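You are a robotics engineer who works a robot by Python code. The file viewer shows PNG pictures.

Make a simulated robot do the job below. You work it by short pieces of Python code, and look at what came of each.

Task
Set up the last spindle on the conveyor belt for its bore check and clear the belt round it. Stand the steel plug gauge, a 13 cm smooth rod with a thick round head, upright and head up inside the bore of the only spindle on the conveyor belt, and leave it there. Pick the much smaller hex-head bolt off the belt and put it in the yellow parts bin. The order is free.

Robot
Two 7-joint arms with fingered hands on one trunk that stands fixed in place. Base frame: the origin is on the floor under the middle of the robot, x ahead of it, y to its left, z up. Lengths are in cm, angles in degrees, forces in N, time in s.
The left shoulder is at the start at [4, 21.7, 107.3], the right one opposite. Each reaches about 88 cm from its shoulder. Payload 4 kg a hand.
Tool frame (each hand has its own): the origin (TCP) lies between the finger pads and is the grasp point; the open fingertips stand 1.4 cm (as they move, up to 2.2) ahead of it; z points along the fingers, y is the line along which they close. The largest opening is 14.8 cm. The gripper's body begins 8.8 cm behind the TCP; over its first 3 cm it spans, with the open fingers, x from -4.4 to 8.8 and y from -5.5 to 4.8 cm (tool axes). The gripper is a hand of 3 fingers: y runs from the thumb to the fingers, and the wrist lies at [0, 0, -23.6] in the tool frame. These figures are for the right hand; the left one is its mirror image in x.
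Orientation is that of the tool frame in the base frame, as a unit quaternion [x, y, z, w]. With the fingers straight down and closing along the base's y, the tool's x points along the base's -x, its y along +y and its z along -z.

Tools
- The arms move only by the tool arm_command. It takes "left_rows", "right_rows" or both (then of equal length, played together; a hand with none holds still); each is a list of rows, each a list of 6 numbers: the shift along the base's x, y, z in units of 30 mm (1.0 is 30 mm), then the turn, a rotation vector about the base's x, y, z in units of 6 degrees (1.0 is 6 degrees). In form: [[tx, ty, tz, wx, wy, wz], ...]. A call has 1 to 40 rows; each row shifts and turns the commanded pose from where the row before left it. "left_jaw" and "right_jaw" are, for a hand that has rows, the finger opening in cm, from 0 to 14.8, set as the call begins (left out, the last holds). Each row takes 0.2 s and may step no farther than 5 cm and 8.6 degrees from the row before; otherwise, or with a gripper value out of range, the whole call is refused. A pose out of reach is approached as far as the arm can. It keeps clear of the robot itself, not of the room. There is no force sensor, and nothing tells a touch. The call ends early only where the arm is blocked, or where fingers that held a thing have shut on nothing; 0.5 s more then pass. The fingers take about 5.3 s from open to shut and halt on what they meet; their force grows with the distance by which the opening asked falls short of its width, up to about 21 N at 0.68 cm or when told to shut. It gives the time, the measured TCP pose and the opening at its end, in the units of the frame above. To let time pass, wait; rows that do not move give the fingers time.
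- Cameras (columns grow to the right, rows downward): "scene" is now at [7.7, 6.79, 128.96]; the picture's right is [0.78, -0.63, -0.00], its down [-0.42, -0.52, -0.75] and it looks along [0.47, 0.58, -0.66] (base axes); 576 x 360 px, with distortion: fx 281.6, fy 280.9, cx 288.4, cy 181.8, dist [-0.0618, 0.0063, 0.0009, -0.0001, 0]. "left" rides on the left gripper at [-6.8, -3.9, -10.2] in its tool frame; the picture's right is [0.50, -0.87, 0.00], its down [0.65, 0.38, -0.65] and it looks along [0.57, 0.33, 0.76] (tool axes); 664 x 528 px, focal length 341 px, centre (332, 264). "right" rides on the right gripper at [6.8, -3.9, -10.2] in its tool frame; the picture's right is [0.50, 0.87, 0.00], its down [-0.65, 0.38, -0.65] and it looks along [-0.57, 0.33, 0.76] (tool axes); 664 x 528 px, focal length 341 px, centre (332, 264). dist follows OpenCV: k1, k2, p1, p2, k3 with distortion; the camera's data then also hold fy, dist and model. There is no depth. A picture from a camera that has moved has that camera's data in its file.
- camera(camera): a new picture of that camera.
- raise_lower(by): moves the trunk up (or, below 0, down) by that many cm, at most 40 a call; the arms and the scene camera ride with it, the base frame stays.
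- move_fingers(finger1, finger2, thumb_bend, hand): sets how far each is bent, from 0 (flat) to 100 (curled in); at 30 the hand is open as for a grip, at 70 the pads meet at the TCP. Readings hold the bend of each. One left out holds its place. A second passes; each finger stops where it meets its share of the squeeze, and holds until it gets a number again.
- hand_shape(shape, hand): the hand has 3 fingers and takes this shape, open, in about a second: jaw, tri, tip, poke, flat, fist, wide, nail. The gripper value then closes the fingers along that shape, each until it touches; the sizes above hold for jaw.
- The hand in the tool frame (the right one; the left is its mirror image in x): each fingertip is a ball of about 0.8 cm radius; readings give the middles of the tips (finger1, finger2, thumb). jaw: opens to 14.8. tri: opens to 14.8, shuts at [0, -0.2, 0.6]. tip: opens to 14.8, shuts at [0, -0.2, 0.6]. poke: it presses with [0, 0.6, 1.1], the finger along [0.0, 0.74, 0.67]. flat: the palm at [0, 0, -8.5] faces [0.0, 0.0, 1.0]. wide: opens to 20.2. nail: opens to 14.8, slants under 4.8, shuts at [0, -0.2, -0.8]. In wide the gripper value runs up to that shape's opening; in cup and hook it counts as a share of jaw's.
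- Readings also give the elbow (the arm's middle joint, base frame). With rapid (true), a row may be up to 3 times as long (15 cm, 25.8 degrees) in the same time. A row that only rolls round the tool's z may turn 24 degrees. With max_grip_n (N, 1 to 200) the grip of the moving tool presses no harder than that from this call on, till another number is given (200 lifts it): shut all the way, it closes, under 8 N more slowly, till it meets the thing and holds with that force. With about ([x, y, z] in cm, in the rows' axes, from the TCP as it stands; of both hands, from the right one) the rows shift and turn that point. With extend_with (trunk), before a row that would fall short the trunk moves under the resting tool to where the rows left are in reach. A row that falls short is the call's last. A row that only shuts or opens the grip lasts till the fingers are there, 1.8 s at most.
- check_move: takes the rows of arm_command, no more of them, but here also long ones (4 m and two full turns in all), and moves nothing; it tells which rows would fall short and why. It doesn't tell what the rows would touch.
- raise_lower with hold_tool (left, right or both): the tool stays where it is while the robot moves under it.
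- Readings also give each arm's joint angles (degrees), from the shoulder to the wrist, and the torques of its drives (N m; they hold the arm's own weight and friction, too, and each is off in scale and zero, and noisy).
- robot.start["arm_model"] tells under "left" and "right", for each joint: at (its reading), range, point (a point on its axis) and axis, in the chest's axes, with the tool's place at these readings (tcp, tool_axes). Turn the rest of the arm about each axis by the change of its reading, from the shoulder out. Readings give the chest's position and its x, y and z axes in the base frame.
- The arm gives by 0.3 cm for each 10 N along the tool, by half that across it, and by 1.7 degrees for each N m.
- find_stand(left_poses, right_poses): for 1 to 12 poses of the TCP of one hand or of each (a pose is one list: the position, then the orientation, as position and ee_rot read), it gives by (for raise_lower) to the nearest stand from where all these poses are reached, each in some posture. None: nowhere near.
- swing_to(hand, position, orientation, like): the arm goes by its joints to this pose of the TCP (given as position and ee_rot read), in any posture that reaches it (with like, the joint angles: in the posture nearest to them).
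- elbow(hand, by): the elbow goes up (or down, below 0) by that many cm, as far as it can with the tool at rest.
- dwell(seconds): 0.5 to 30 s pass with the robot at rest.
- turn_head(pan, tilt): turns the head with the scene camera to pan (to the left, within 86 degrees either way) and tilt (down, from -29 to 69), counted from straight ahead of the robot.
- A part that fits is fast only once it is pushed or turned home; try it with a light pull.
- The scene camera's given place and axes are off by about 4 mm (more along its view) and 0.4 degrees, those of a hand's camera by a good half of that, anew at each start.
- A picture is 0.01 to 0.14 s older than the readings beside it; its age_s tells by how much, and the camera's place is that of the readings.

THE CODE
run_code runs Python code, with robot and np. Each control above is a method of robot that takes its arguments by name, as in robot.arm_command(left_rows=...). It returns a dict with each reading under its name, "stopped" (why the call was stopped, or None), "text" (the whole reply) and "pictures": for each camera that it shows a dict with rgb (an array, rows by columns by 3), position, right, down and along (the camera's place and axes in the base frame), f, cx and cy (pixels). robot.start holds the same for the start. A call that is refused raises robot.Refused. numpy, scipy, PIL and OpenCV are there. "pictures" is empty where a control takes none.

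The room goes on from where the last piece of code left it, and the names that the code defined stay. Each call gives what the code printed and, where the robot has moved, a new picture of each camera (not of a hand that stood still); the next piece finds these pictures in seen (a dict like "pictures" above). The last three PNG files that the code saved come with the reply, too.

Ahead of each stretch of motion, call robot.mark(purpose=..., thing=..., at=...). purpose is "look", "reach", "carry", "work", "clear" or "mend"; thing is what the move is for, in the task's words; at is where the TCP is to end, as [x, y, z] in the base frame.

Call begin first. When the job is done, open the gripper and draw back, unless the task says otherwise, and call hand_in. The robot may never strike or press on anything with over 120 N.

Request:
begin()

```text
The code runs in /workdir/runs/start0.
t: 0.0
left_position: [31.41, 45.26, 132.67]
left_ee_rot: [0.001, 1.0, 0.0, 0.0]
left_width: 14.76
left_shape: jaw
left_bend: [30.0, 30.0, 30.0]
left_fingertips: [[-7.06, 4.02, 0.6], [7.1, 4.11, 0.53], [-0.06, -8.24, 0.53]]
left_joint angles: [158.6, 1.7, 108.2, 51.3, -51.3, 163.7, 136.5]
left_joint torques: [8.97, -5.55, -1.8, -4.56, 0.01, -0.09, -0.02]
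left_elbow: [17.96, 25.59, 140.77]
right_position: [31.18, 2.8, 132.25]
right_ee_rot: [0.001, 1.0, 0.001, -0.001]
right_width: 14.79
right_shape: jaw
right_bend: [30.0, 30.0, 30.0]
right_fingertips: [[7.04, 4.08, 0.58], [-7.09, 4.09, 0.59], [-0.02, -8.18, 0.55]]
right_joint angles: [158.0, -2.5, -106.8, 51.6, -94.6, 161.0, 79.5]
right_joint torques: [9.45, 5.68, 1.2, -4.4, 0.15, 0.16, 0.08]
right_elbow: [18.35, -17.22, 140.48]
trunk travel left (down, up): [-24.2, 26.3]
chest position: [0.45, 0.03, 107.27]
chest axes: [[1.0, 0.0, -0.003], [0.0, 1.0, -0.0013], [0.003, 0.0013, 1.0]]
head pan, tilt: [51.2, 41.5]
at 0 s; pictures: scene, right, left
```

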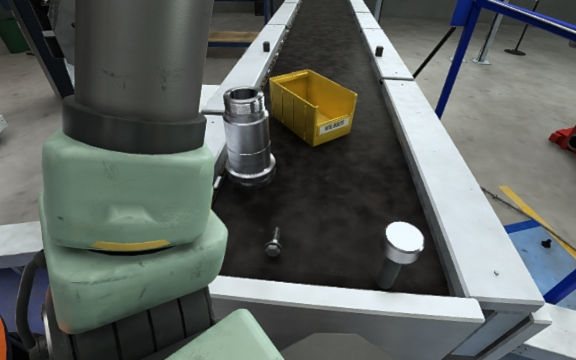

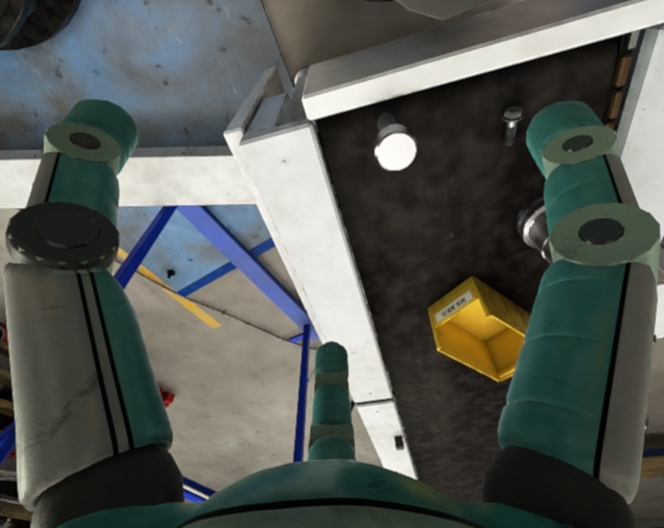

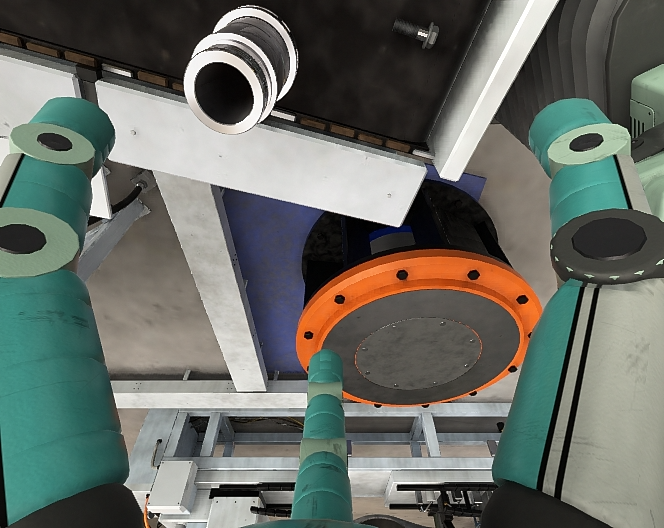

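```python
from PIL import Image
import json
S=robot.start
print(S.keys())
for k,p in S['pictures'].items():
    print(k,{a:(b if a!='rgb' else b.shape) for a,b in p.items()})
    Image.fromarray(p['rgb']).save(f'start_{k}.png')
print(json.dumps(S['arm_model'],default=str))
def crop(p,box,sc,name):
    im=Image.fromarray(p['rgb']).crop(box); im=im.resize((im.width*sc,im.height*sc),Image.BICUBIC); im.save(name)
crop(S['pictures']['scene'],(190,50,470,310),4,'c1.png')
crop(S['pictures']['right'],(350,80,600,400),4,'c2.png')
crop(S['pictures']['left'],(170,0,470,160),4,'c3.png')
```

```text
dict_keys(['stopped', 'text', 't', 'left_position', 'left_ee_rot', 'left_width', 'left_shape', 'left_bend', 'left_fingertips', 'left_joint angles', 'left_joint torques', 'left_elbow', 'right_position', 'right_ee_rot', 'right_width', 'right_shape', 'right_bend', 'right_fingertips', 'right_joint angles', 'right_joint torques', 'right_elbow', 'trunk travel left (down, up)', 'chest position', 'chest axes', 'head pan, tilt', 'pictures', 'arm_model'])
scene {'position': array([  7.7 ,   6.79, 128.96]), 'right': array([ 0.7799, -0.626 , -0.0015]), 'down': array([-0.4169, -0.5176, -0.7472]), 'along': array([ 0.4669,  0.5833, -0.6646]), 'f': 281.6, 'cx': 288.4, 'cy': 181.8, 'fy': 280.9, 'dist': array([-0.0618,  0.0063,  0.0009, -0.0001,  0.    ]), 'model': 'radial', 'age_s': 0.068, 'rgb': (360, 576, 3)}
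right {'position': array([ 24.43,  -0.9 , 142.32]), 'right': array([-0.4988,  0.8667,  0.0016]), 'down': array([0.657 , 0.3769, 0.6529]), 'along': array([ 0.5653,  0.3268, -0.7574]), 'f': 341.1, 'cx': 332.0, 'cy': 264.0, 'age_s': 0.086, 'rgb': (528, 664, 3)}
left {'position': array([ 38.16,  41.27, 142.8 ]), 'right': array([-5.012e-01, -8.653e-01, -7.000e-04]), 'down': array([-0.6544,  0.3785,  0.6545]), 'along': array([-0.5662,  0.3286, -0.756 ]), 'f': 341.1, 'cx': 332.0, 'cy': 264.0, 'age_s': 0.073, 'rgb': (528, 664, 3)}
{"left": {"at": [158.6, 1.72, 108.17, 51.32, -51.34, 163.65, 136.46], "range": [[-66.0, 170.0], [-23.0, 147.0], [-147.0, 147.0], [2.0, 144.0], [-164.0, 164.0], [-164.0, 164.0], [-172.0, 172.0]], "point": [[3.68, 14.5, 0.11], [3.68, 21.52, 0.12], [7.64, 21.83, 10.33], [17.74, 25.42, 33.74], [22.02, 30.46, 40.4], [30.42, 44.8, 49.36], [30.45, 44.82, 43.86]], "axis": [[0.0, -1.0, -0.0013], [-0.9322, -0.0005, 0.362], [-0.3619, -0.0288, -0.9318], [-0.8891, 0.3113, 0.3357], [-0.445, -0.7595, -0.4744], [-0.631, -0.5977, 0.4946], [-0.0059, -0.0032, 1.0]], "slides": [false, false, false, false, false, false, false], "tcp": [30.56, 44.88, 25.79], "tool_axes": [[-1.0, 0.0006, -0.0058], [0.0006, 1.0, 0.0032], [0.0059, 0.0032, -1.0]]}, "right": {"at": [158.0, -2.47, -106.83, 51.62, -94.56, 160.99, 79.51], "range": [[-66.0, 170.0], [-23.0, 147.0], [-147.0, 147.0], [2.0, 144.0], [-164.0, 164.0], [-164.0, 164.0], [-172.0, 172.0]], "point": [[3.68, -14.78, 0.07], [3.68, -21.8, 0.06], [7.75, -21.34, 10.23], [18.01, -17.39, 33.51], [22.22, -12.18, 40.07], [30.33, 2.47, 48.81], [30.36, 2.48, 43.31]], "axis": [[0.0, -1.0, -0.0013], [0.9283, 0.0005, -0.3718], [0.3714, 0.0419, 0.9275], [-0.8932, 0.2889, 0.3447], [0.4293, 0.7758, 0.4624], [0.1608, 0.8524, -0.4976], [0.0046, 0.0022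, -1.0]], "slides": [false, false, false, false, false, false, false], "tcp": [30.44, 2.52, 25.24], "tool_axes": [[-1.0, 0.001, -0.0046], [0.001, 1.0, 0.0022], [0.0046, 0.0022, -1.0]]}}
at 0 s; pictures: c1.png, c2.png, c3.png
```

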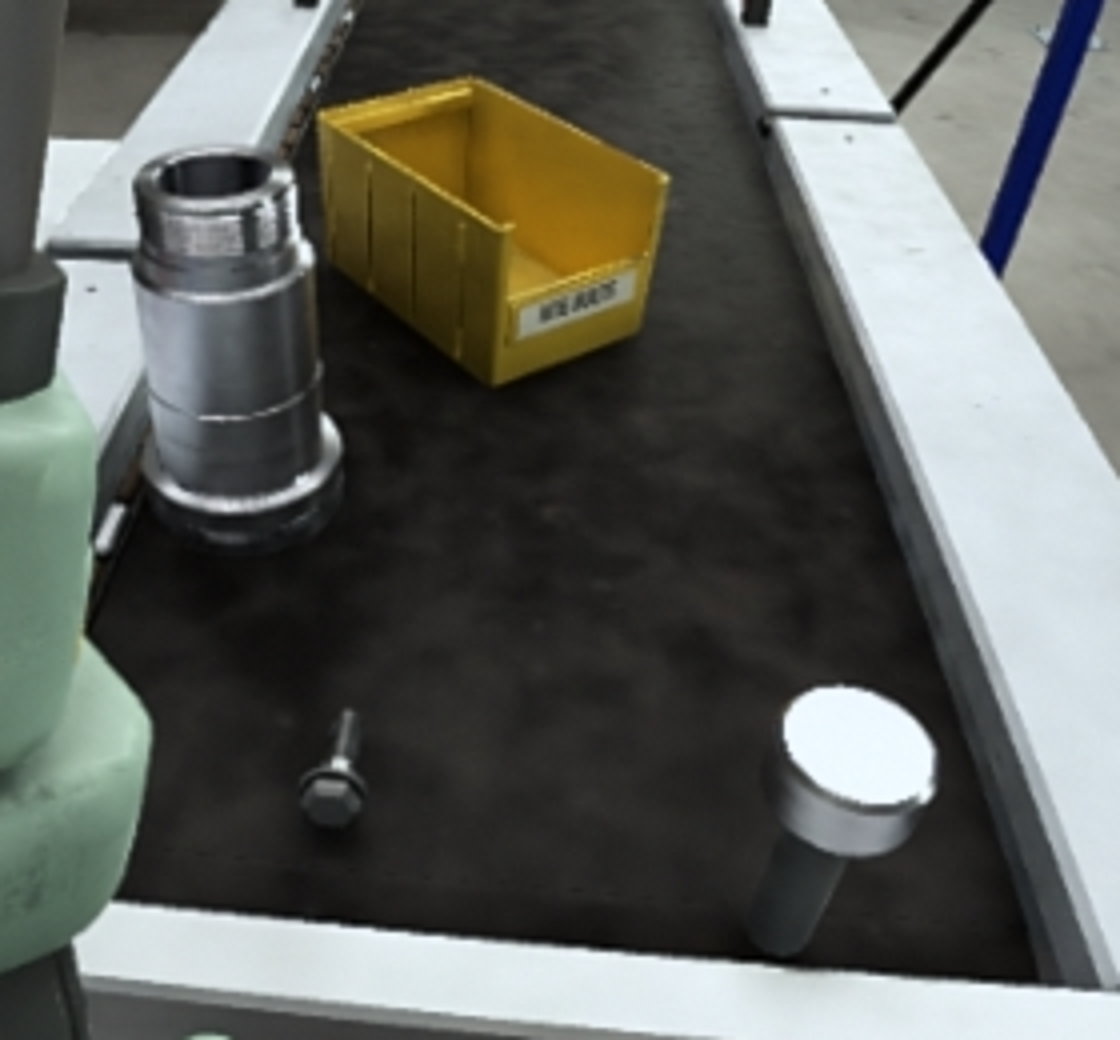

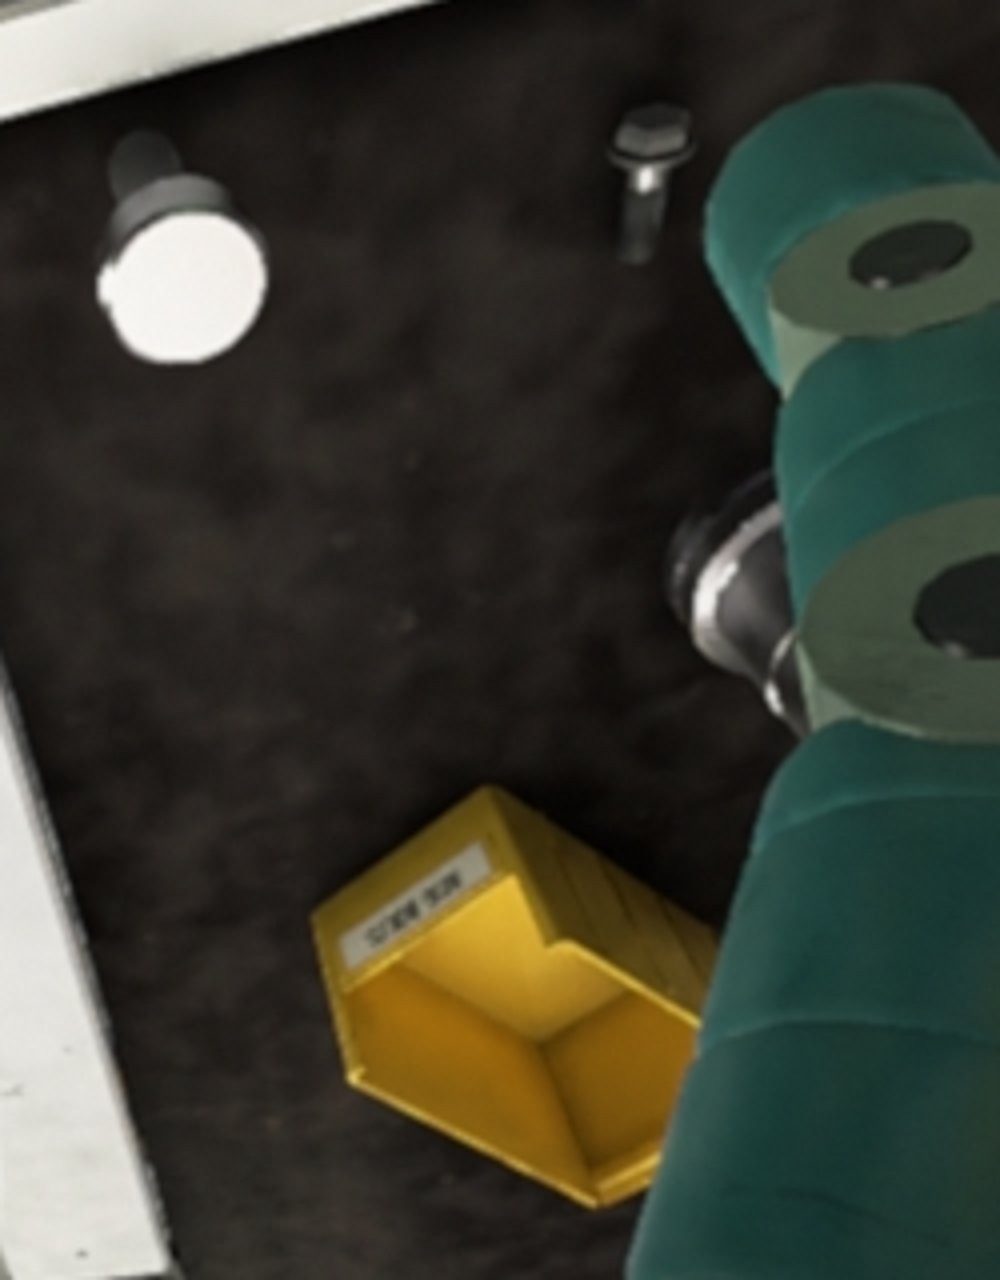

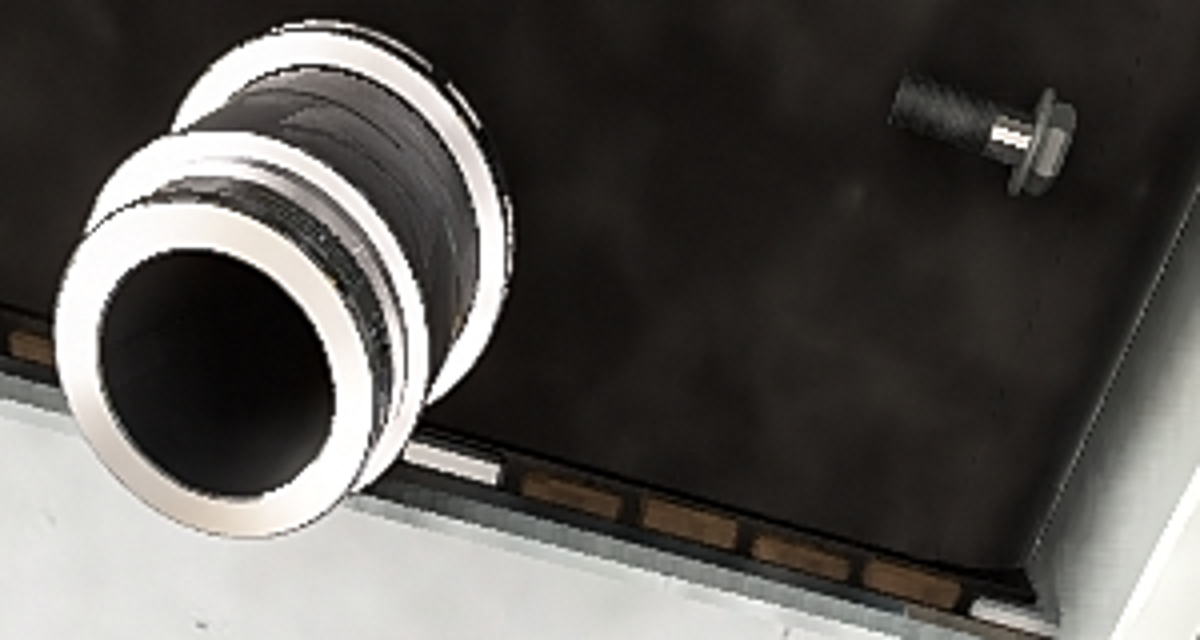

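```python
import cv2
from scipy.spatial.transform import Rotation as Rot
from scipy.optimize import least_squares
np.set_printoptions(precision=2,suppress=True)
def K(p): return np.array([[p['f'],0,p['cx']],[0,p.get('fy',p['f']),p['cy']],[0,0,1.]])
def Rm(p):
    M=np.array([p['right'],p['down'],p['along']]); u,s,v=np.linalg.svd(M); return u@v
def ray(p,uv):
    d=np.array(p.get('dist',np.zeros(5)),float)
    n=cv2.undistortPoints(np.array([[uv]],float),K(p),d)[0,0]
    r=Rm(p).T@np.array([n[0],n[1],1.]); return np.array(p['position'],float),r/np.linalg.norm(r)
def proj(p,X):
    X=np.atleast_2d(X).astype(float); c=(X-p['position'])@Rm(p).T
    d=np.array(p.get('dist',np.zeros(5)),float)
    return cv2.projectPoints(c,np.zeros(3),np.zeros(3),K(p),d)[0][:,0]
def tri(*obs):
    A=np.zeros((3,3));b=np.zeros(3);rs=[]
    for p,uv in obs:
        o,r=ray(p,uv);M=np.eye(3)-np.outer(r,r);A+=M;b+=M@o;rs.append((o,M))
    X=np.linalg.solve(A,b); return X,np.array([np.linalg.norm(M@(X-o)) for o,M in rs])
def onz(p,uv,z):
    o,r=ray(p,uv); return o+r*(z-o[2])/r[2]
sc,ri,le=[S['pictures'][k] for k in('scene','right','left')]
def cc(box,s): return lambda x,y:(box[0]+(x+.5)/s-.5,box[1]+(y+.5)/s-.5)
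a=cc((190,50),4);b=cc((350,80),4);c=cc((170,0),4)
print('gauge top',tri((sc,a(859,747)),(ri,b(184,287))))
print('bolt head',tri((sc,a(332,802)),(ri,b(652,122)),(le,c(1065,150))))
print('bolt tip',tri((sc,a(349,715)),(ri,b(637,260)),(le,c(900,98))))
print('spindle top',tri((sc,a(213,176)),(le,c(215,371))))
print('bin front-left bottom',tri((sc,a(495,387)),(ri,b(488,787))))
print('bin front-right bottom',tri((sc,a(640,332)),(ri,b(312,918))))
print('bin front-right top',tri((sc,a(668,178)),(ri,b(353,1079))))
print('bin front-left top',tri((sc,a(505,229)),(ri,b(555,945))))
print('bin back-right top',tri((sc,a(472,77)),(ri,b(598,1206))))
```

```text
gauge top (array([36.43, 15.99, 96.29]), array([0.32, 0.32]))
bolt head (array([24.5 , 32.33, 85.25]), array([0.21, 0.26, 0.08]))
bolt tip (array([28.7 , 36.71, 84.28]), array([0.31, 0.38, 0.1 ]))
spindle top (array([ 35.28,  56.15, 104.01]), array([0.14, 0.14]))
bin front-left bottom (array([55.77, 55.44, 82.54]), array([0.26, 0.26]))
bin front-right bottom (array([70.37, 54.42, 82.07]), array([0.26, 0.26]))
bin front-right top (array([70.12, 53.82, 95.09]), array([0.13, 0.13]))
bin front-left top (array([55.99, 55.53, 94.77]), array([0.06, 0.06]))
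bin back-right top (array([73.53, 78.3 , 94.51]), array([0.06, 0.06]))
at 0 s; pictures: none, as the robot has not moved
```

```python
from scipy import ndimage as ndi
def edge_pts(p,cen,r0,r1,sign,n=72,thr=None):
    g=p['rgb'].astype(float).mean(2);out=[]
    for t in np.linspace(0,2*np.pi,n,endpoint=False):
        rs=np.arange(r0,r1,0.1);x=cen[0]+rs*np.cos(t);y=cen[1]+rs*np.sin(t)
        v=ndi.map_coordinates(g,[y,x],order=1);dv=ndi.gaussian_filter1d(v,5,order=1)*sign
        i=np.argmax(dv);out.append((x[i],y[i]))
    return np.array(out)
def fitc(p,pts,z):
    P=np.array([onz(p,u,z) for u in pts])[:,:2]
    r=least_squares(lambda q:np.linalg.norm(P-q[:2],axis=1)-q[2],[*P.mean(0),3],loss='soft_l1',f_scale=0.03)
    return r.x,np.median(abs(r.fun))
bore_l=edge_pts(le,c(215,371),22,36,1)
out_l=edge_pts(le,c(215,371),35,46,-1)
for z in(103.5,104,104.5): print(z,fitc(le,bore_l,z),fitc(le,out_l,z))
gh_r=edge_pts(ri,b(184,287),14,25,-1);gh_s=edge_pts(sc,a(859,747),10,23,-1)
for z in(95.5,96,96.5,97): print(z,fitc(ri,gh_r,z),fitc(sc,gh_s,z))
crop(sc,(215,78,285,195),10,'c1.png')
crop(sc,(365,210,435,300),10,'c2.png')
im=le['rgb'][0:145,175:310].astype(float); im=(255*(im/255)**0.4).astype(np.uint8)
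Image.fromarray(im).resize((135*7,145*7),Image.BICUBIC).save('c3.png')
```

```text
103.5 (array([35.17, 56.39,  3.1 ]), np.float64(0.02024380382279012)) (array([35.18, 56.37,  4.11]), np.float64(0.02445978879944155))
104 (array([35.21, 56.19,  3.06]), np.float64(0.019967841275428055)) (array([35.22, 56.18,  4.05]), np.float64(0.024179890714429053))
104.5 (array([35.25, 56.  ,  3.02]), np.float64(0.019691877549414816)) (array([35.25, 55.99,  4.  ]), np.float64(0.023899407749466084))
95.5 (array([36.79, 16.75,  2.75]), np.float64(0.013128499834620388)) (array([37.12, 16.02,  2.74]), np.float64(0.019939601556599573))
96 (array([36.66, 16.57,  2.72]), np.float64(0.013029774744436562)) (array([36.68, 15.89,  2.7 ]), np.float64(0.019668924055938453))
96.5 (array([36.53, 16.38,  2.69]), np.float64(0.012931184023847964)) (array([36.24, 15.75,  2.66]), np.float64(0.0193982130407242))
97 (array([36.4 , 16.19,  2.66]), np.float64(0.012832723193218598)) (array([35.8 , 15.61,  2.62]), np.float64(0.019127457284813243))
at 0 s; pictures: c1.png, c2.png, c3.png
```

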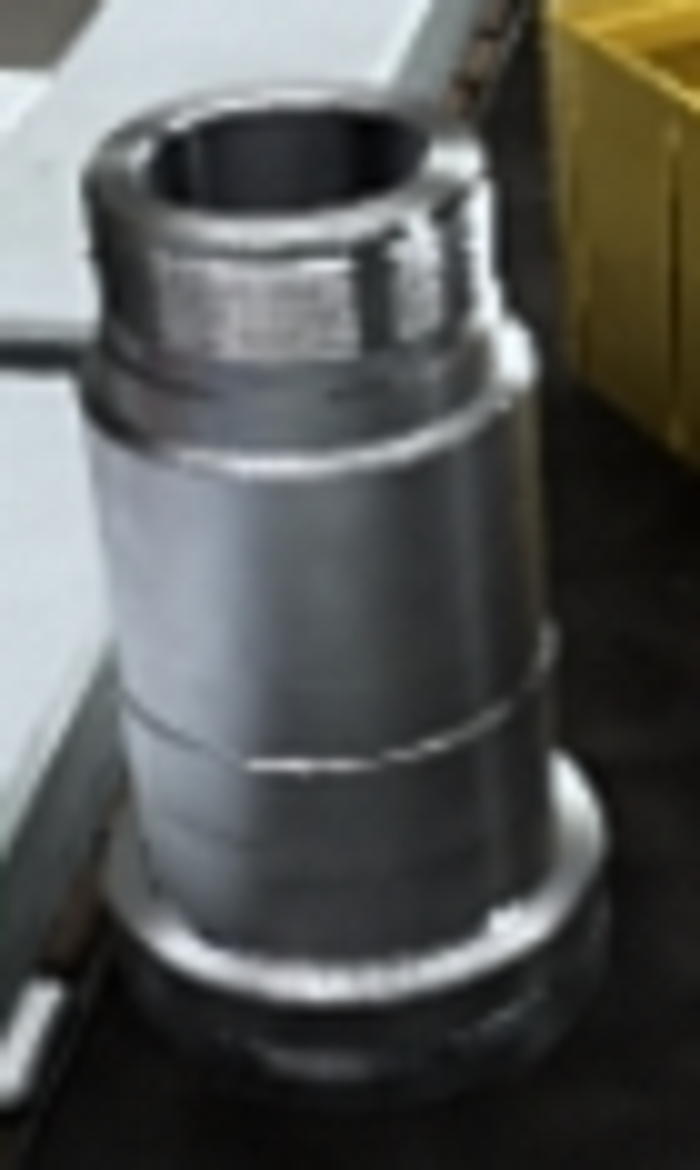

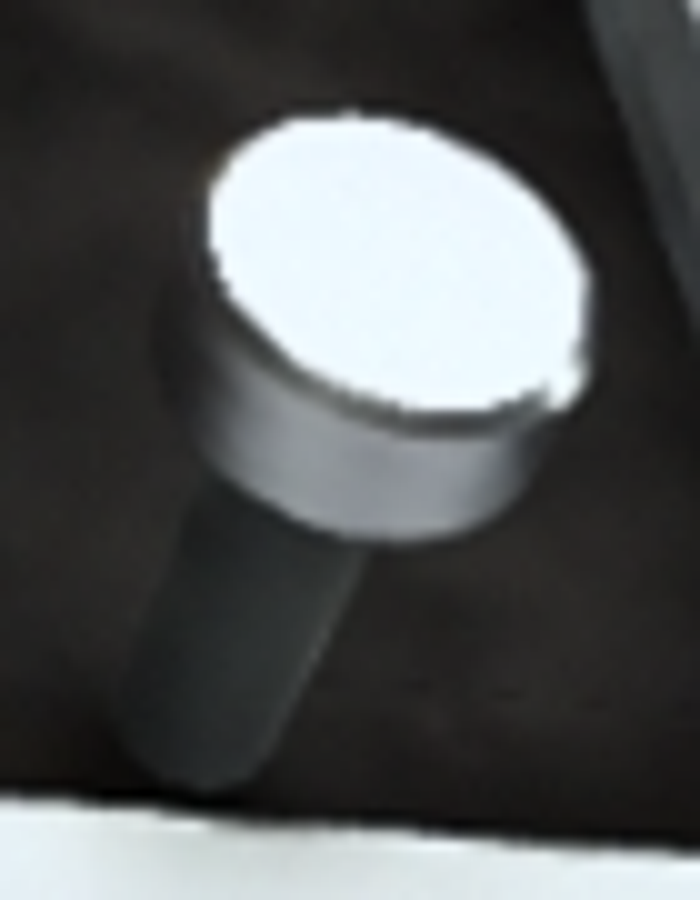

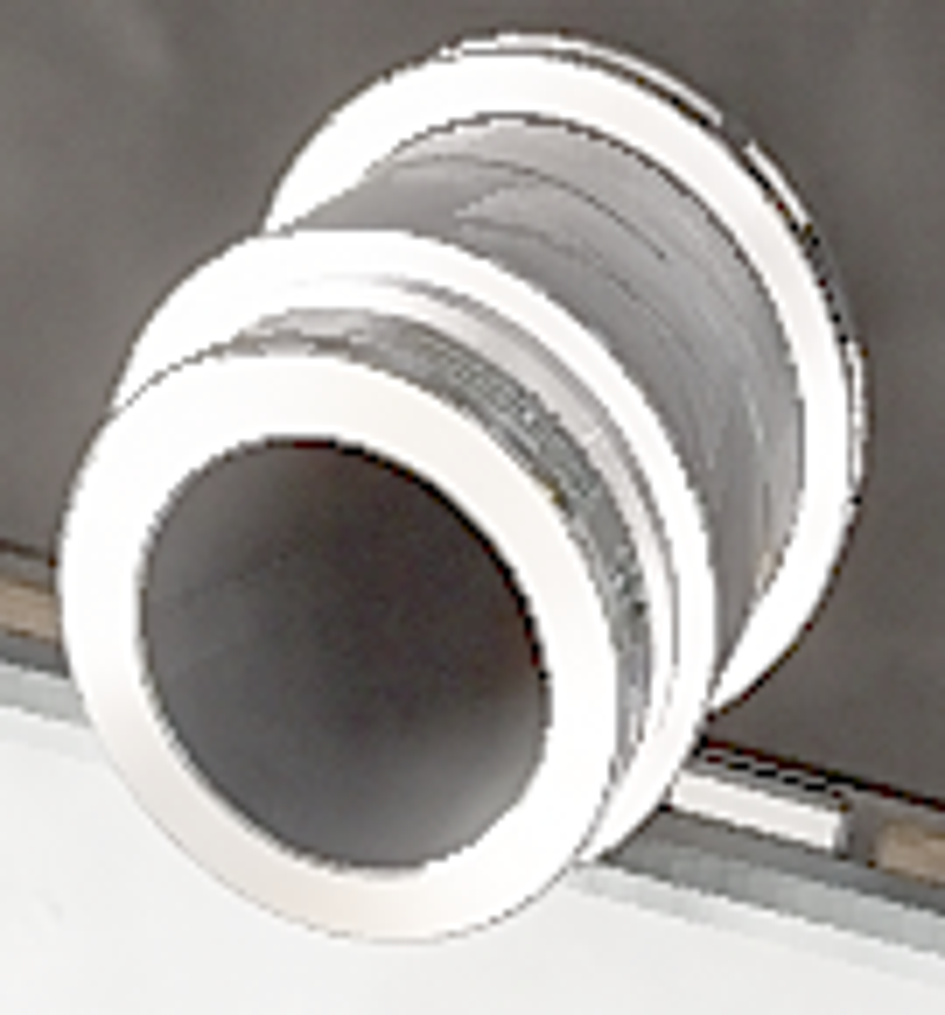

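```python
def avg(cam,n=8):
    ps=[robot.camera(camera=cam)['pictures'][cam] for i in range(n)]
    p=dict(ps[0]);p['f32']=np.mean([q['rgb'].astype(float) for q in ps],0);p['rgb']=p['f32'].round().astype(np.uint8);return p
le2=avg('left',6)
print(np.abs(le2['f32']-le['rgb']).mean())
g=le2['f32'][50:135,180:265]
Image.fromarray(np.clip(g*6,0,255).astype(np.uint8)).resize((850,850),Image.BICUBIC).save('c1.png')
# intensity down the far wall of the bore
C=np.array([35.21,56.19]);d=C-le['position'][:2];d/=np.linalg.norm(d)
G=le2['f32'].mean(2)
for dep in np.arange(0.5,17,1):
    u=proj(le,[*(C+d*3.06),104-dep])[0];print(dep,u,round(float(ndi.map_coordinates(G,[[u[1]],[u[0]]],order=1)[0]),1))
```

```text
2.296232911443755
0.5 [207.7  113.23] 18.5
1.5 [210.15 110.38] 20.1
2.5 [212.51 107.64] 18.9
3.5 [214.79 105.  ] 16.8
4.5 [216.97 102.47] 15.6
5.5 [219.08 100.02] 12.5
6.5 [221.11  97.67] 10.9
7.5 [223.07  95.39] 9.0
8.5 [224.96  93.2 ] 7.6
9.5 [226.79  91.08] 6.6
10.5 [228.56  89.03] 6.4
11.5 [230.27  87.05] 6.8
12.5 [231.92  85.13] 6.4
13.5 [233.52  83.27] 6.2
14.5 [235.07  81.47] 6.2
15.5 [236.57  79.73] 5.9
16.5 [238.03  78.04] 6.1
at 0 s; pictures: c1.png
```

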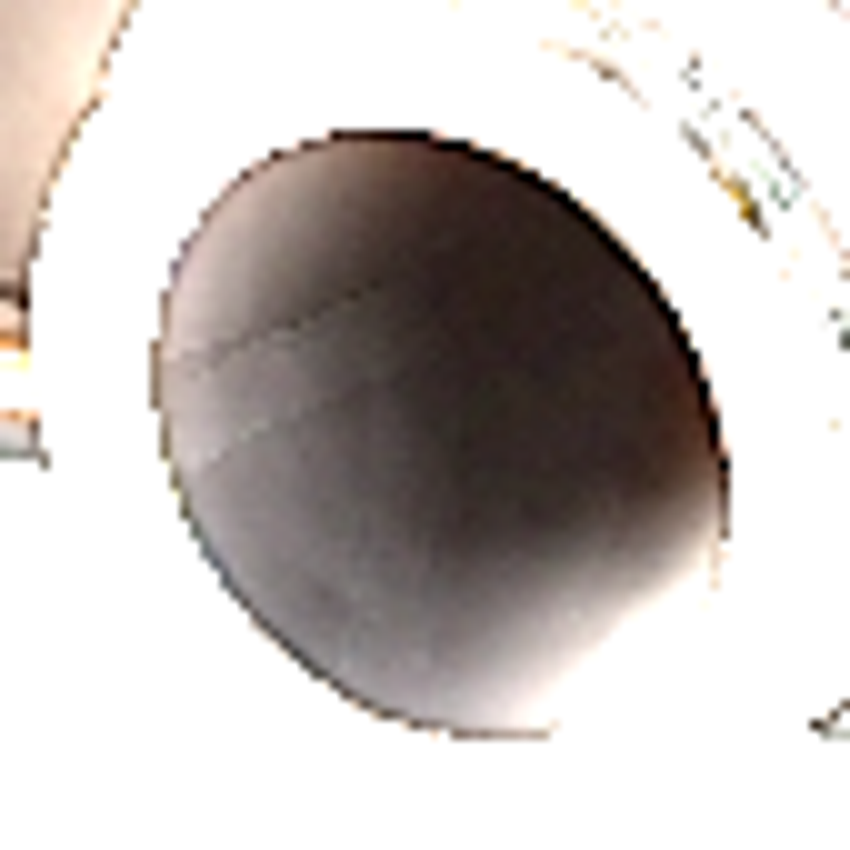

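```python
from PIL import ImageDraw
sc2=avg('scene',6);ri2=avg('right',6)
def circ(cx,cy,z,r,n=90):
    t=np.linspace(0,2*np.pi,n);return np.c_[cx+r*np.cos(t),cy+r*np.sin(t),np.full(n,z)]
def over(p,box,s,curves,name,gam=1.0):
    im=(255*(p['rgb']/255.)**gam).astype(np.uint8)
    im=Image.fromarray(im).crop(box); im=im.resize((im.width*s,im.height*s),Image.BICUBIC);d=ImageDraw.Draw(im)
    for i,cv in enumerate(curves):
        u=(proj(p,cv)-box[:2]+.5)*s-.5
        col=['red','lime','cyan','magenta','yellow','orange'][i%6]
        for q in u: d.ellipse([q[0]-1,q[1]-1,q[0]+1,q[1]+1],fill=col)
    im.save(name)
gx,gy=36.68,15.89
over(sc2,(365,210,435,300),10,[circ(gx,gy,96,2.7),circ(gx,gy,93,2.75),circ(gx,gy,83,1.5)],'c1.png',0.6)
over(sc2,(190,230,576,360),3,[],'c2.png',0.8)
over(ri2,(210,0,664,180),3,[],'c3.png',0.8)
```

```text
at 0 s; pictures: c1.png, c2.png, c3.png
```

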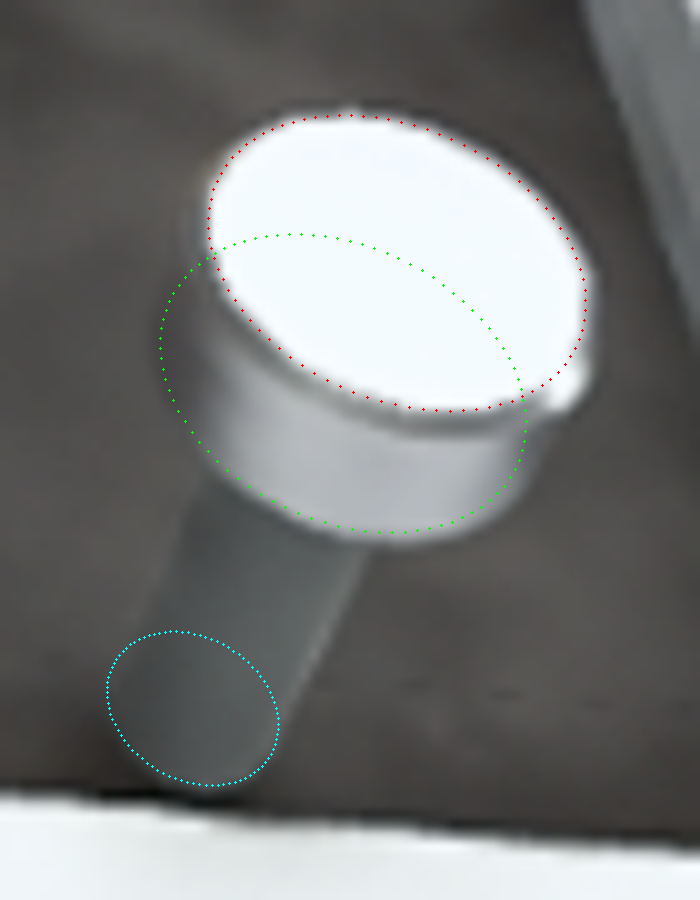

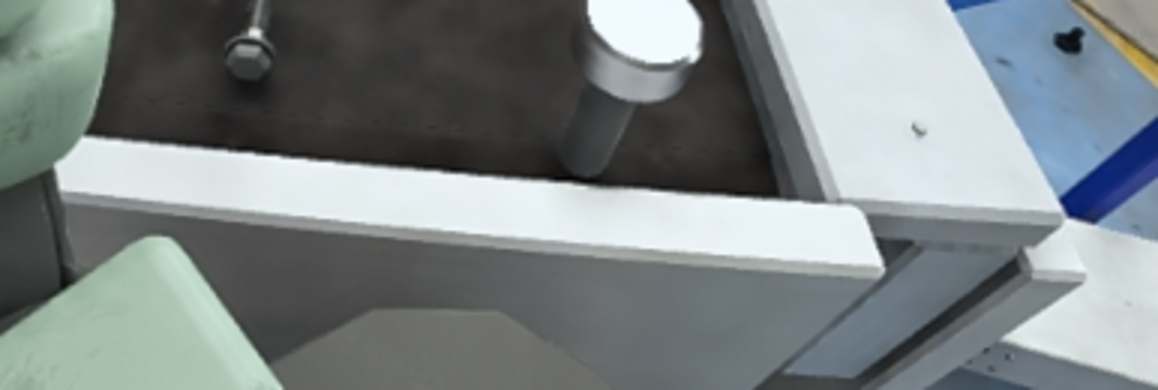

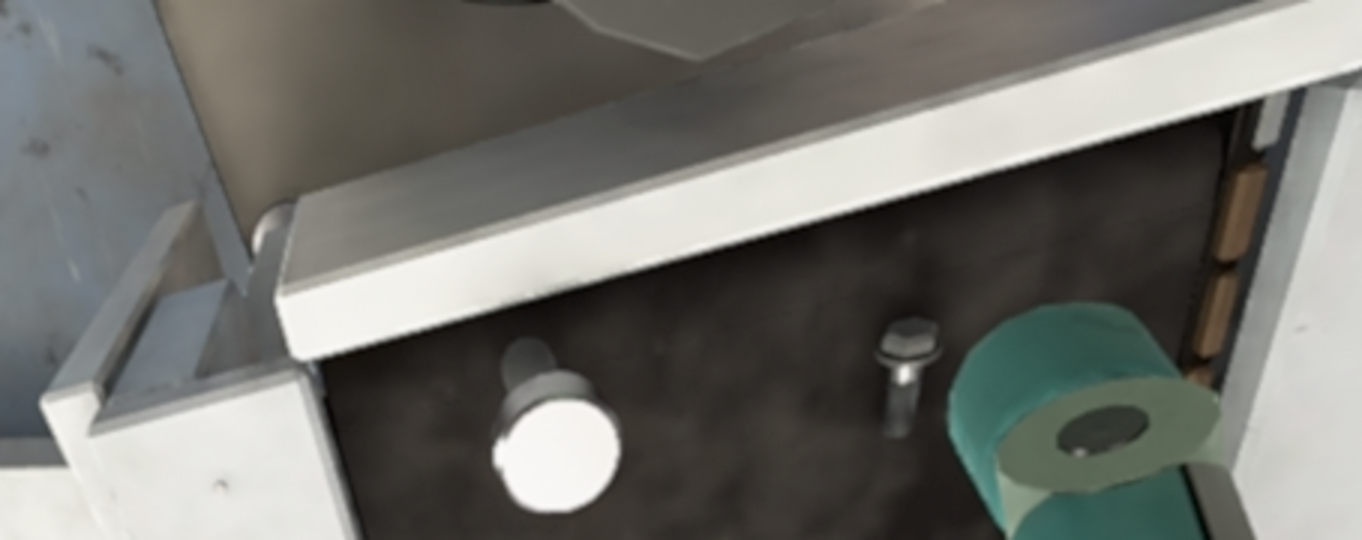

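```python
a3=cc((190,230),3);b3=cc((210,0),3)
e1=tri((sc,a3(880,266)),(ri,b3(280,301)));e2=tri((sc,a3(858,208)),(ri,b3(300,360)));print(e1,e2)
print('side rail',tri((sc,a3(919,129)),(ri,b3(222,485))))
zr=e1[0][2]
p1=onz(sc,a3(90,135),zr);p2=onz(sc,a3(830,203),zr);print(p1,p2)
u=(p1-p2)[:2];u/=np.linalg.norm(u);nrm=np.array([u[1],-u[0]]);print(u,nrm)
for n_,P in dict(gauge=[36.6,16.2],bh=[24.5,32.3],bt=[28.7,36.7],sp=[35.2,56.2]).items(): print(n_,(P-p2[:2])@nrm,(P-p2[:2])@u)
def path_rows(p0,q0,wps,step=3.5,ang=7.0):
    """straight legs through waypoints (pos,Rot)"""
    rows=[];p=np.array(p0,float);R=q0
    for P,Q in wps:
        d=np.array(P,float)-p;w=(Q*R.inv()).as_rotvec(degrees=True)
        n=max(1,int(np.ceil(max(np.linalg.norm(d)/step,np.linalg.norm(w)/ang))))
        rows+=[list(np.r_[d/n/3,w/n/6])]*n;p=np.array(P,float);R=Q
    return [[float(x) for x in r] for r in rows]
DOWN=Rot.from_quat([0,1,0,0])
def yaw(t): return Rot.from_euler('z',t,degrees=True)*DOWN
P0=np.array(S['left_position']);Q0=Rot.from_quat(S['left_ee_rot'])
for y1,y2 in[(0,0),(-30,0),(-30,30),(0,50)]:
    rows=path_rows(P0,Q0,[([36.6,20,110],yaw(y1)),([36.6,16.2,96],yaw(y1)),([36.6,18,104],yaw(y1)),([36,38,119],yaw((y1+y2)/2)),([35.2,56.2,119],yaw(y2)),([35.2,56.2,106],yaw(y2))],step=4.9)
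    print(y1,y2,len(rows),robot.check_move(left_rows=rows)['text'])
```

```text
(array([38.56,  2.23, 89.83]), array([0.41, 0.41])) (array([40.48,  4.29, 89.93]), array([0.43, 0.43]))
side rail (array([49.25,  3.92, 87.97]), array([0.35, 0.35]))
[13.51 30.98 89.83] [39.53  4.93 89.83]
[-0.71  0.71] [0.71 0.71]
gauge 5.889700870005399 10.043426504654612
bh 8.707063594585808 29.985404021394142
bt 14.788102508887965 30.130199472782976
sp 33.16777558047037 39.33278703182031
0 0 26 left hand would fall short: row 4, 5, 6, 7, 8, 9, 10, 11, 15, 16, 17, 18, 19, 20, 21, 22, 23 (row 4: the arm would meet the robot's body; short by 3.3 cm and 0.0 degrees; another posture of the arm reaches the last pose; with extend_with the robot looks for a place from which the rows are in reach)
left fingertips at the last pose, as now bent (base frame): [[42.1, 60.1, 105.5], [27.9, 60.1, 105.5], [35.0, 47.8, 105.5]]
-30 0 26 left hand would fall short: row 5, 6, 7, 8, 9, 10, 11, 16, 17, 18, 19, 20, 21, 22, 23 (row 5: the arm would meet the robot's body; short by 3.3 cm and 3.0 degrees; another posture of the arm reaches the last pose; with extend_with the robot looks for a place from which the rows are in reach)
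left fingertips at the last pose, as now bent (base frame): [[42.1, 60.1, 105.5], [27.9, 60.1, 105.5], [35.0, 47.8, 105.5]]
-30 30 27 left hand would fall short: row 5, 6, 7, 8, 9, 10, 11, 16, 17, 18, 19, 20, 21, 22, 23, 24 (row 5: the arm would meet the robot's body; short by 3.3 cm and 3.0 degrees; another posture of the arm reaches the last pose; with extend_with the robot looks for a place from which the rows are in reach)
left fingertips at the last pose, as now bent (base frame): [[39.1, 63.1, 105.5], [26.8, 56.0, 105.5], [39.1, 48.9, 105.5]]
0 50 26 left hand would fall short: row 4, 5, 6, 7, 8, 9, 10, 11, 15, 16, 17, 18, 19, 20, 21, 22, 23 (row 4: the arm would meet the robot's body; short by 3.3 cm and 0.0 degrees; another posture of the arm reaches the last pose; with extend_with the robot looks for a place from which the rows are in reach)
left fingertips at the last pose, as now bent (base frame): [[36.4, 64.1, 105.5], [27.3, 53.2, 105.5], [41.3, 50.7, 105.5]]
at 0 s; pictures: scene
```

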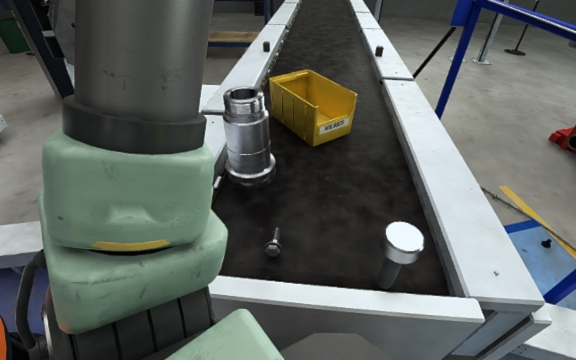

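```python
PR0=np.array(S['right_position'])
def chk(wps,rd=None,step=4.9,p0=None,q0=None):
    rows=path_rows(P0 if p0 is None else p0,Q0 if q0 is None else q0,wps,step=step,ang=8.4)
    kw=dict(left_rows=rows)
    if rd is not None:
        rr=path_rows(PR0,DOWN,[(PR0+rd,DOWN)],step=4.9);rr=(rr+[[0]*6]*40)[:len(rows)];kw['right_rows']=rr
    t=robot.check_move(**kw)['text'];return len(rows),[l for l in t.split('\n') if 'fingertips' not in l]
W=lambda y1,y2:[([36.6,20,110],yaw(y1)),([36.6,16.2,96],yaw(y1)),([36.6,18,104],yaw(y1)),([36,38,119],yaw((y1+y2)/2)),([35.2,56.2,119],yaw(y2)),([35.2,56.2,106],yaw(y2))]
print('right away',chk(W(0,0),rd=np.array([0,-22,0])))
for y in (-60,-30,0,30,60,90):
    print(y,'to gauge',chk([([36.6,24,106],yaw(y)),([36.6,16.2,102],yaw(y)),([36.6,16.2,96],yaw(y))]))
    print(y,'to spindle',chk([([35.2,56.2,119],yaw(y)),([35.2,56.2,106],yaw(y))]))
for y in(-135,-45,45,135):
    print(y,'to bolt',chk([([26,34,95],yaw(y)),([26,34,84],yaw(y))]))
```

```text
right away (26, ["left hand would fall short: row 4, 5, 6, 7, 8, 9, 10, 11, 15, 16, 17, 18, 19, 20, 21, 22, 23 (row 4: the arm would meet the robot's body; short by 3.3 cm and 0.0 degrees; another posture of the arm reaches the last pose; with extend_with the robot looks for a place from which the rows are in reach)"])
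-60 to gauge (12, ["left hand would fall short: row 7, 8, 9, 10, 11, 12 (row 7: the arm would meet the robot's body; short by 3.2 cm and 6.0 degrees; another posture of the arm reaches the last pose; with extend_with the robot looks for a place from which the rows are in reach)"])
-60 to spindle (11, ['every row is in reach'])
-30 to gauge (12, ["left hand would fall short: row 5, 6, 7, 8, 9, 10, 11, 12 (row 5: the arm would meet the robot's body; short by 2.0 cm and 2.0 degrees; another posture of the arm reaches the last pose; with extend_with the robot looks for a place from which the rows are in reach)"])
-30 to spindle (7, ['every row is in reach'])
0 to gauge (12, ["left hand would fall short: row 4, 5, 6, 7, 8, 9, 10, 11, 12 (row 4: the arm would meet the robot's body; short by 3.3 cm and 0.0 degrees; another posture of the arm reaches the last pose; with extend_with the robot looks for a place from which the rows are in reach)"])
0 to spindle (7, ['every row is in reach'])
30 to gauge (12, ["left hand would fall short: row 3, 4, 5, 6, 7, 8, 9, 10 (row 3: the arm would meet the robot's body; short by 2.0 cm and 2.0 degrees; another posture of the arm reaches the last pose; with extend_with the robot looks for a place from which the rows are in reach)"])
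30 to spindle (7, ['every row is in reach'])
60 to gauge (12, ["left hand would fall short: row 3, 4, 5, 6, 7, 8, 9, 10 (row 3: the arm would meet the robot's body; short by 1.6 cm and 3.0 degrees; another posture of the arm reaches the last pose; with extend_with the robot looks for a place from which the rows are in reach)"])
60 to spindle (11, ['every row is in reach'])
90 to gauge (15, ["left hand would fall short: row 5, 6, 7, 8, 9, 10, 11, 12, 13 (row 5: the arm would meet the robot's body; short by 3.3 cm and 8.0 degrees; another posture of the arm reaches the last pose; with extend_with the robot looks for a place from which the rows are in reach)"])
90 to spindle (14, ['left hand would fall short: row 8, 9, 10, 11 (row 8: joint 6, 7 at its end (1 is at the shoulder); short by 0.3 cm and 2.0 degrees; another posture of the arm reaches the last pose; with extend_with the robot looks for a place from which the rows are in reach)'])
-135 to bolt (20, ['left hand would fall short: row 18, 19, 20 (row 18: joint 4 at its end (1 is at the shoulder); short by 2.5 cm and 0.0 degrees; the last pose is in reach with the trunk moved by -10.0 cm; with extend_with the robot looks for a place from which the rows are in reach)'])
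-45 to bolt (12, ['left hand would fall short: row 10, 11, 12 (row 10: joint 4 at its end (1 is at the shoulder); short by 2.3 cm and 0.0 degrees; the last pose is in reach with the trunk moved by -10.0 cm; with extend_with the robot looks for a place from which the rows are in reach)'])
45 to bolt (12, ['left hand would fall short: row 10, 11, 12 (row 10: joint 4 at its end (1 is at the shoulder); short by 2.2 cm and 0.0 degrees; the last pose is in reach with the trunk moved by -10.0 cm; with extend_with the robot looks for a place from which the rows are in reach)'])
135 to bolt (20, ['left hand would fall short: row 14, 15, 16, 17, 20 (row 14: joint 6, 7 at its end (1 is at the shoulder); short by 1.5 cm and 6.0 degrees; the last pose is in reach with the trunk moved by -10.0 cm; with extend_with the robot looks for a place from which the rows are in reach)'])
at 0 s; pictures: scene
```

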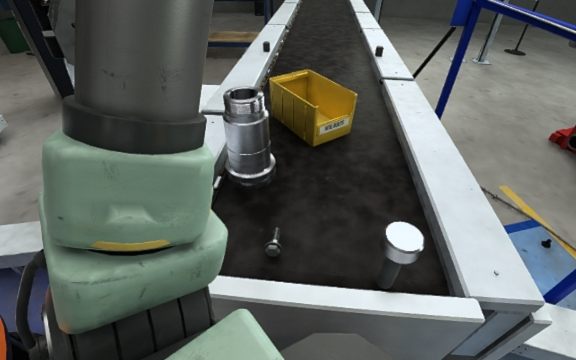

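```python
AM=S['arm_model']['left']
def fk(q,dz=0,AM=AM):
    R=np.eye(3);t=np.zeros(3);pts=[];axs=[]
    for i in range(7):
        p=np.array(AM['point'][i]);ax=np.array(AM['axis'][i]);ax=ax/np.linalg.norm(ax)
        pts.append(R@p+t);axs.append(R@ax)
        Ri=Rot.from_rotvec(ax*np.radians(q[i]-AM['at'][i])).as_matrix()
        t=t+R@(p-Ri@p);R=R@Ri
    C=np.array(S['chest axes']).T;c0=np.array(S['chest position'])+[0,0,dz]
    tcp=C@(R@np.array(AM['tcp'])+t)+c0
    return tcp,C@R@np.array(AM['tool_axes']).T,np.array(pts)@C.T+c0,np.array(axs)@C.T
q0=np.array(S['left_joint angles']);print(fk(q0)[:3])
lo,hi=np.array(AM['range']).T
def ik(P,Q,qs,dz=0,w=0.002):
    def f(q):
        t,R,_,_=fk(q,dz);return np.r_[t-P,Rot.from_matrix(R@Q.as_matrix().T).as_rotvec()*30,(q-qs)*w]
    r=least_squares(f,np.clip(qs,lo+.01,hi-.01),bounds=(lo,hi));return r.x,np.linalg.norm(r.fun[:6])
def sim(rows,p=P0,R=Q0,q=q0,dz=0,pr=True):
    p=np.array(p,float)
    for i,r in enumerate(rows):
        p=p+np.array(r[:3])*3;R=Rot.from_rotvec(np.array(r[3:])*6,degrees=True)*R
        q,e=ik(p,R,q,dz)
        if pr: print(i+1,p.round(1),q.round(0),round(e,2),'elbow',fk(q,dz)[2][3].round(0))
    return q
sim(path_rows(P0,Q0,[([36.6,24,106],yaw(0)),([36.6,16.2,102],yaw(0)),([36.6,16.2,96],yaw(0))],step=4.9))
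for y in (0,45,-45):
    print(y,robot.find_stand(left_poses=[[36.6,16.2,96,*yaw(y).as_quat()],[35.2,56.2,119,*yaw(y).as_quat()],[35.2,56.2,106,*yaw(y).as_quat()],[26,34,84,*yaw(y).as_quat()]])['text'])
```

```text
(array([ 31.13,  44.9 , 132.92]), array([[-1.,  0.,  0.],
       [ 0.,  1.,  0.],
       [-0.,  0., -1.]]), array([[  4.13,  14.53, 107.35],
       [  4.13,  21.55, 107.35],
       [  8.12,  21.87, 117.55],
       [ 18.29,  25.48, 140.92],
       [ 22.6 ,  30.52, 147.57],
       [ 31.03,  44.86, 156.49],
       [ 31.05,  44.88, 150.99]]))
1 [ 32.1  42.6 129.3] [151.  -7.  96.  66. -30. 151. 138.] 0.0 elbow [ 22.  20. 139.]
2 [ 32.7  39.9 126. ] [146. -13.  91.  77. -20. 144. 139.] 0.0 elbow [ 24.  16. 137.]
3 [ 33.4  37.3 122.7] [141. -19.  87.  87. -13. 139. 138.] 0.0 elbow [ 26.  13. 135.]
4 [ 34.   34.6 119.3] [130. -23.  75.  95. -13. 147. 124.] 0.0 elbow [ 30.  10. 130.]
5 [ 34.7  32.  116. ] [119. -23.  64. 101. -22. 164. 102.] 1.47 elbow [ 34.  10. 125.]
6 [ 35.3  29.3 112.7] [114. -23.  63. 106. -19. 164.  99.] 4.06 elbow [ 35.  10. 122.]
7 [ 36.   26.7 109.3] [109. -23.  62. 111. -16. 164.  97.] 6.62 elbow [ 36.  10. 120.]
8 [ 36.6  24.  106. ] [104. -23.  63. 115. -13. 164.  95.] 9.18 elbow [ 37.  10. 117.]
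9 [ 36.6  20.1 104. ] [103. -23.  63. 120. -13. 164.  90.] 12.79 elbow [ 38.  10. 116.]
10 [ 36.6  16.2 102. ] [ 99. -23.  60. 132. -16. 164.  79.] 16.23 elbow [ 38.  10. 114.]
11 [36.6 16.2 99. ] [ 95. -23.  60. 137. -13. 164.  76.] 16.14 elbow [ 38.  10. 112.]
12 [36.6 16.2 96. ] [ 92. -23.  62. 139. -10. 164.  75.] 16.12 elbow [ 39.  10. 110.]
0 by: 20.0
45 by: 20.0
-45 by: 20.0
at 0 s; pictures: scene
```

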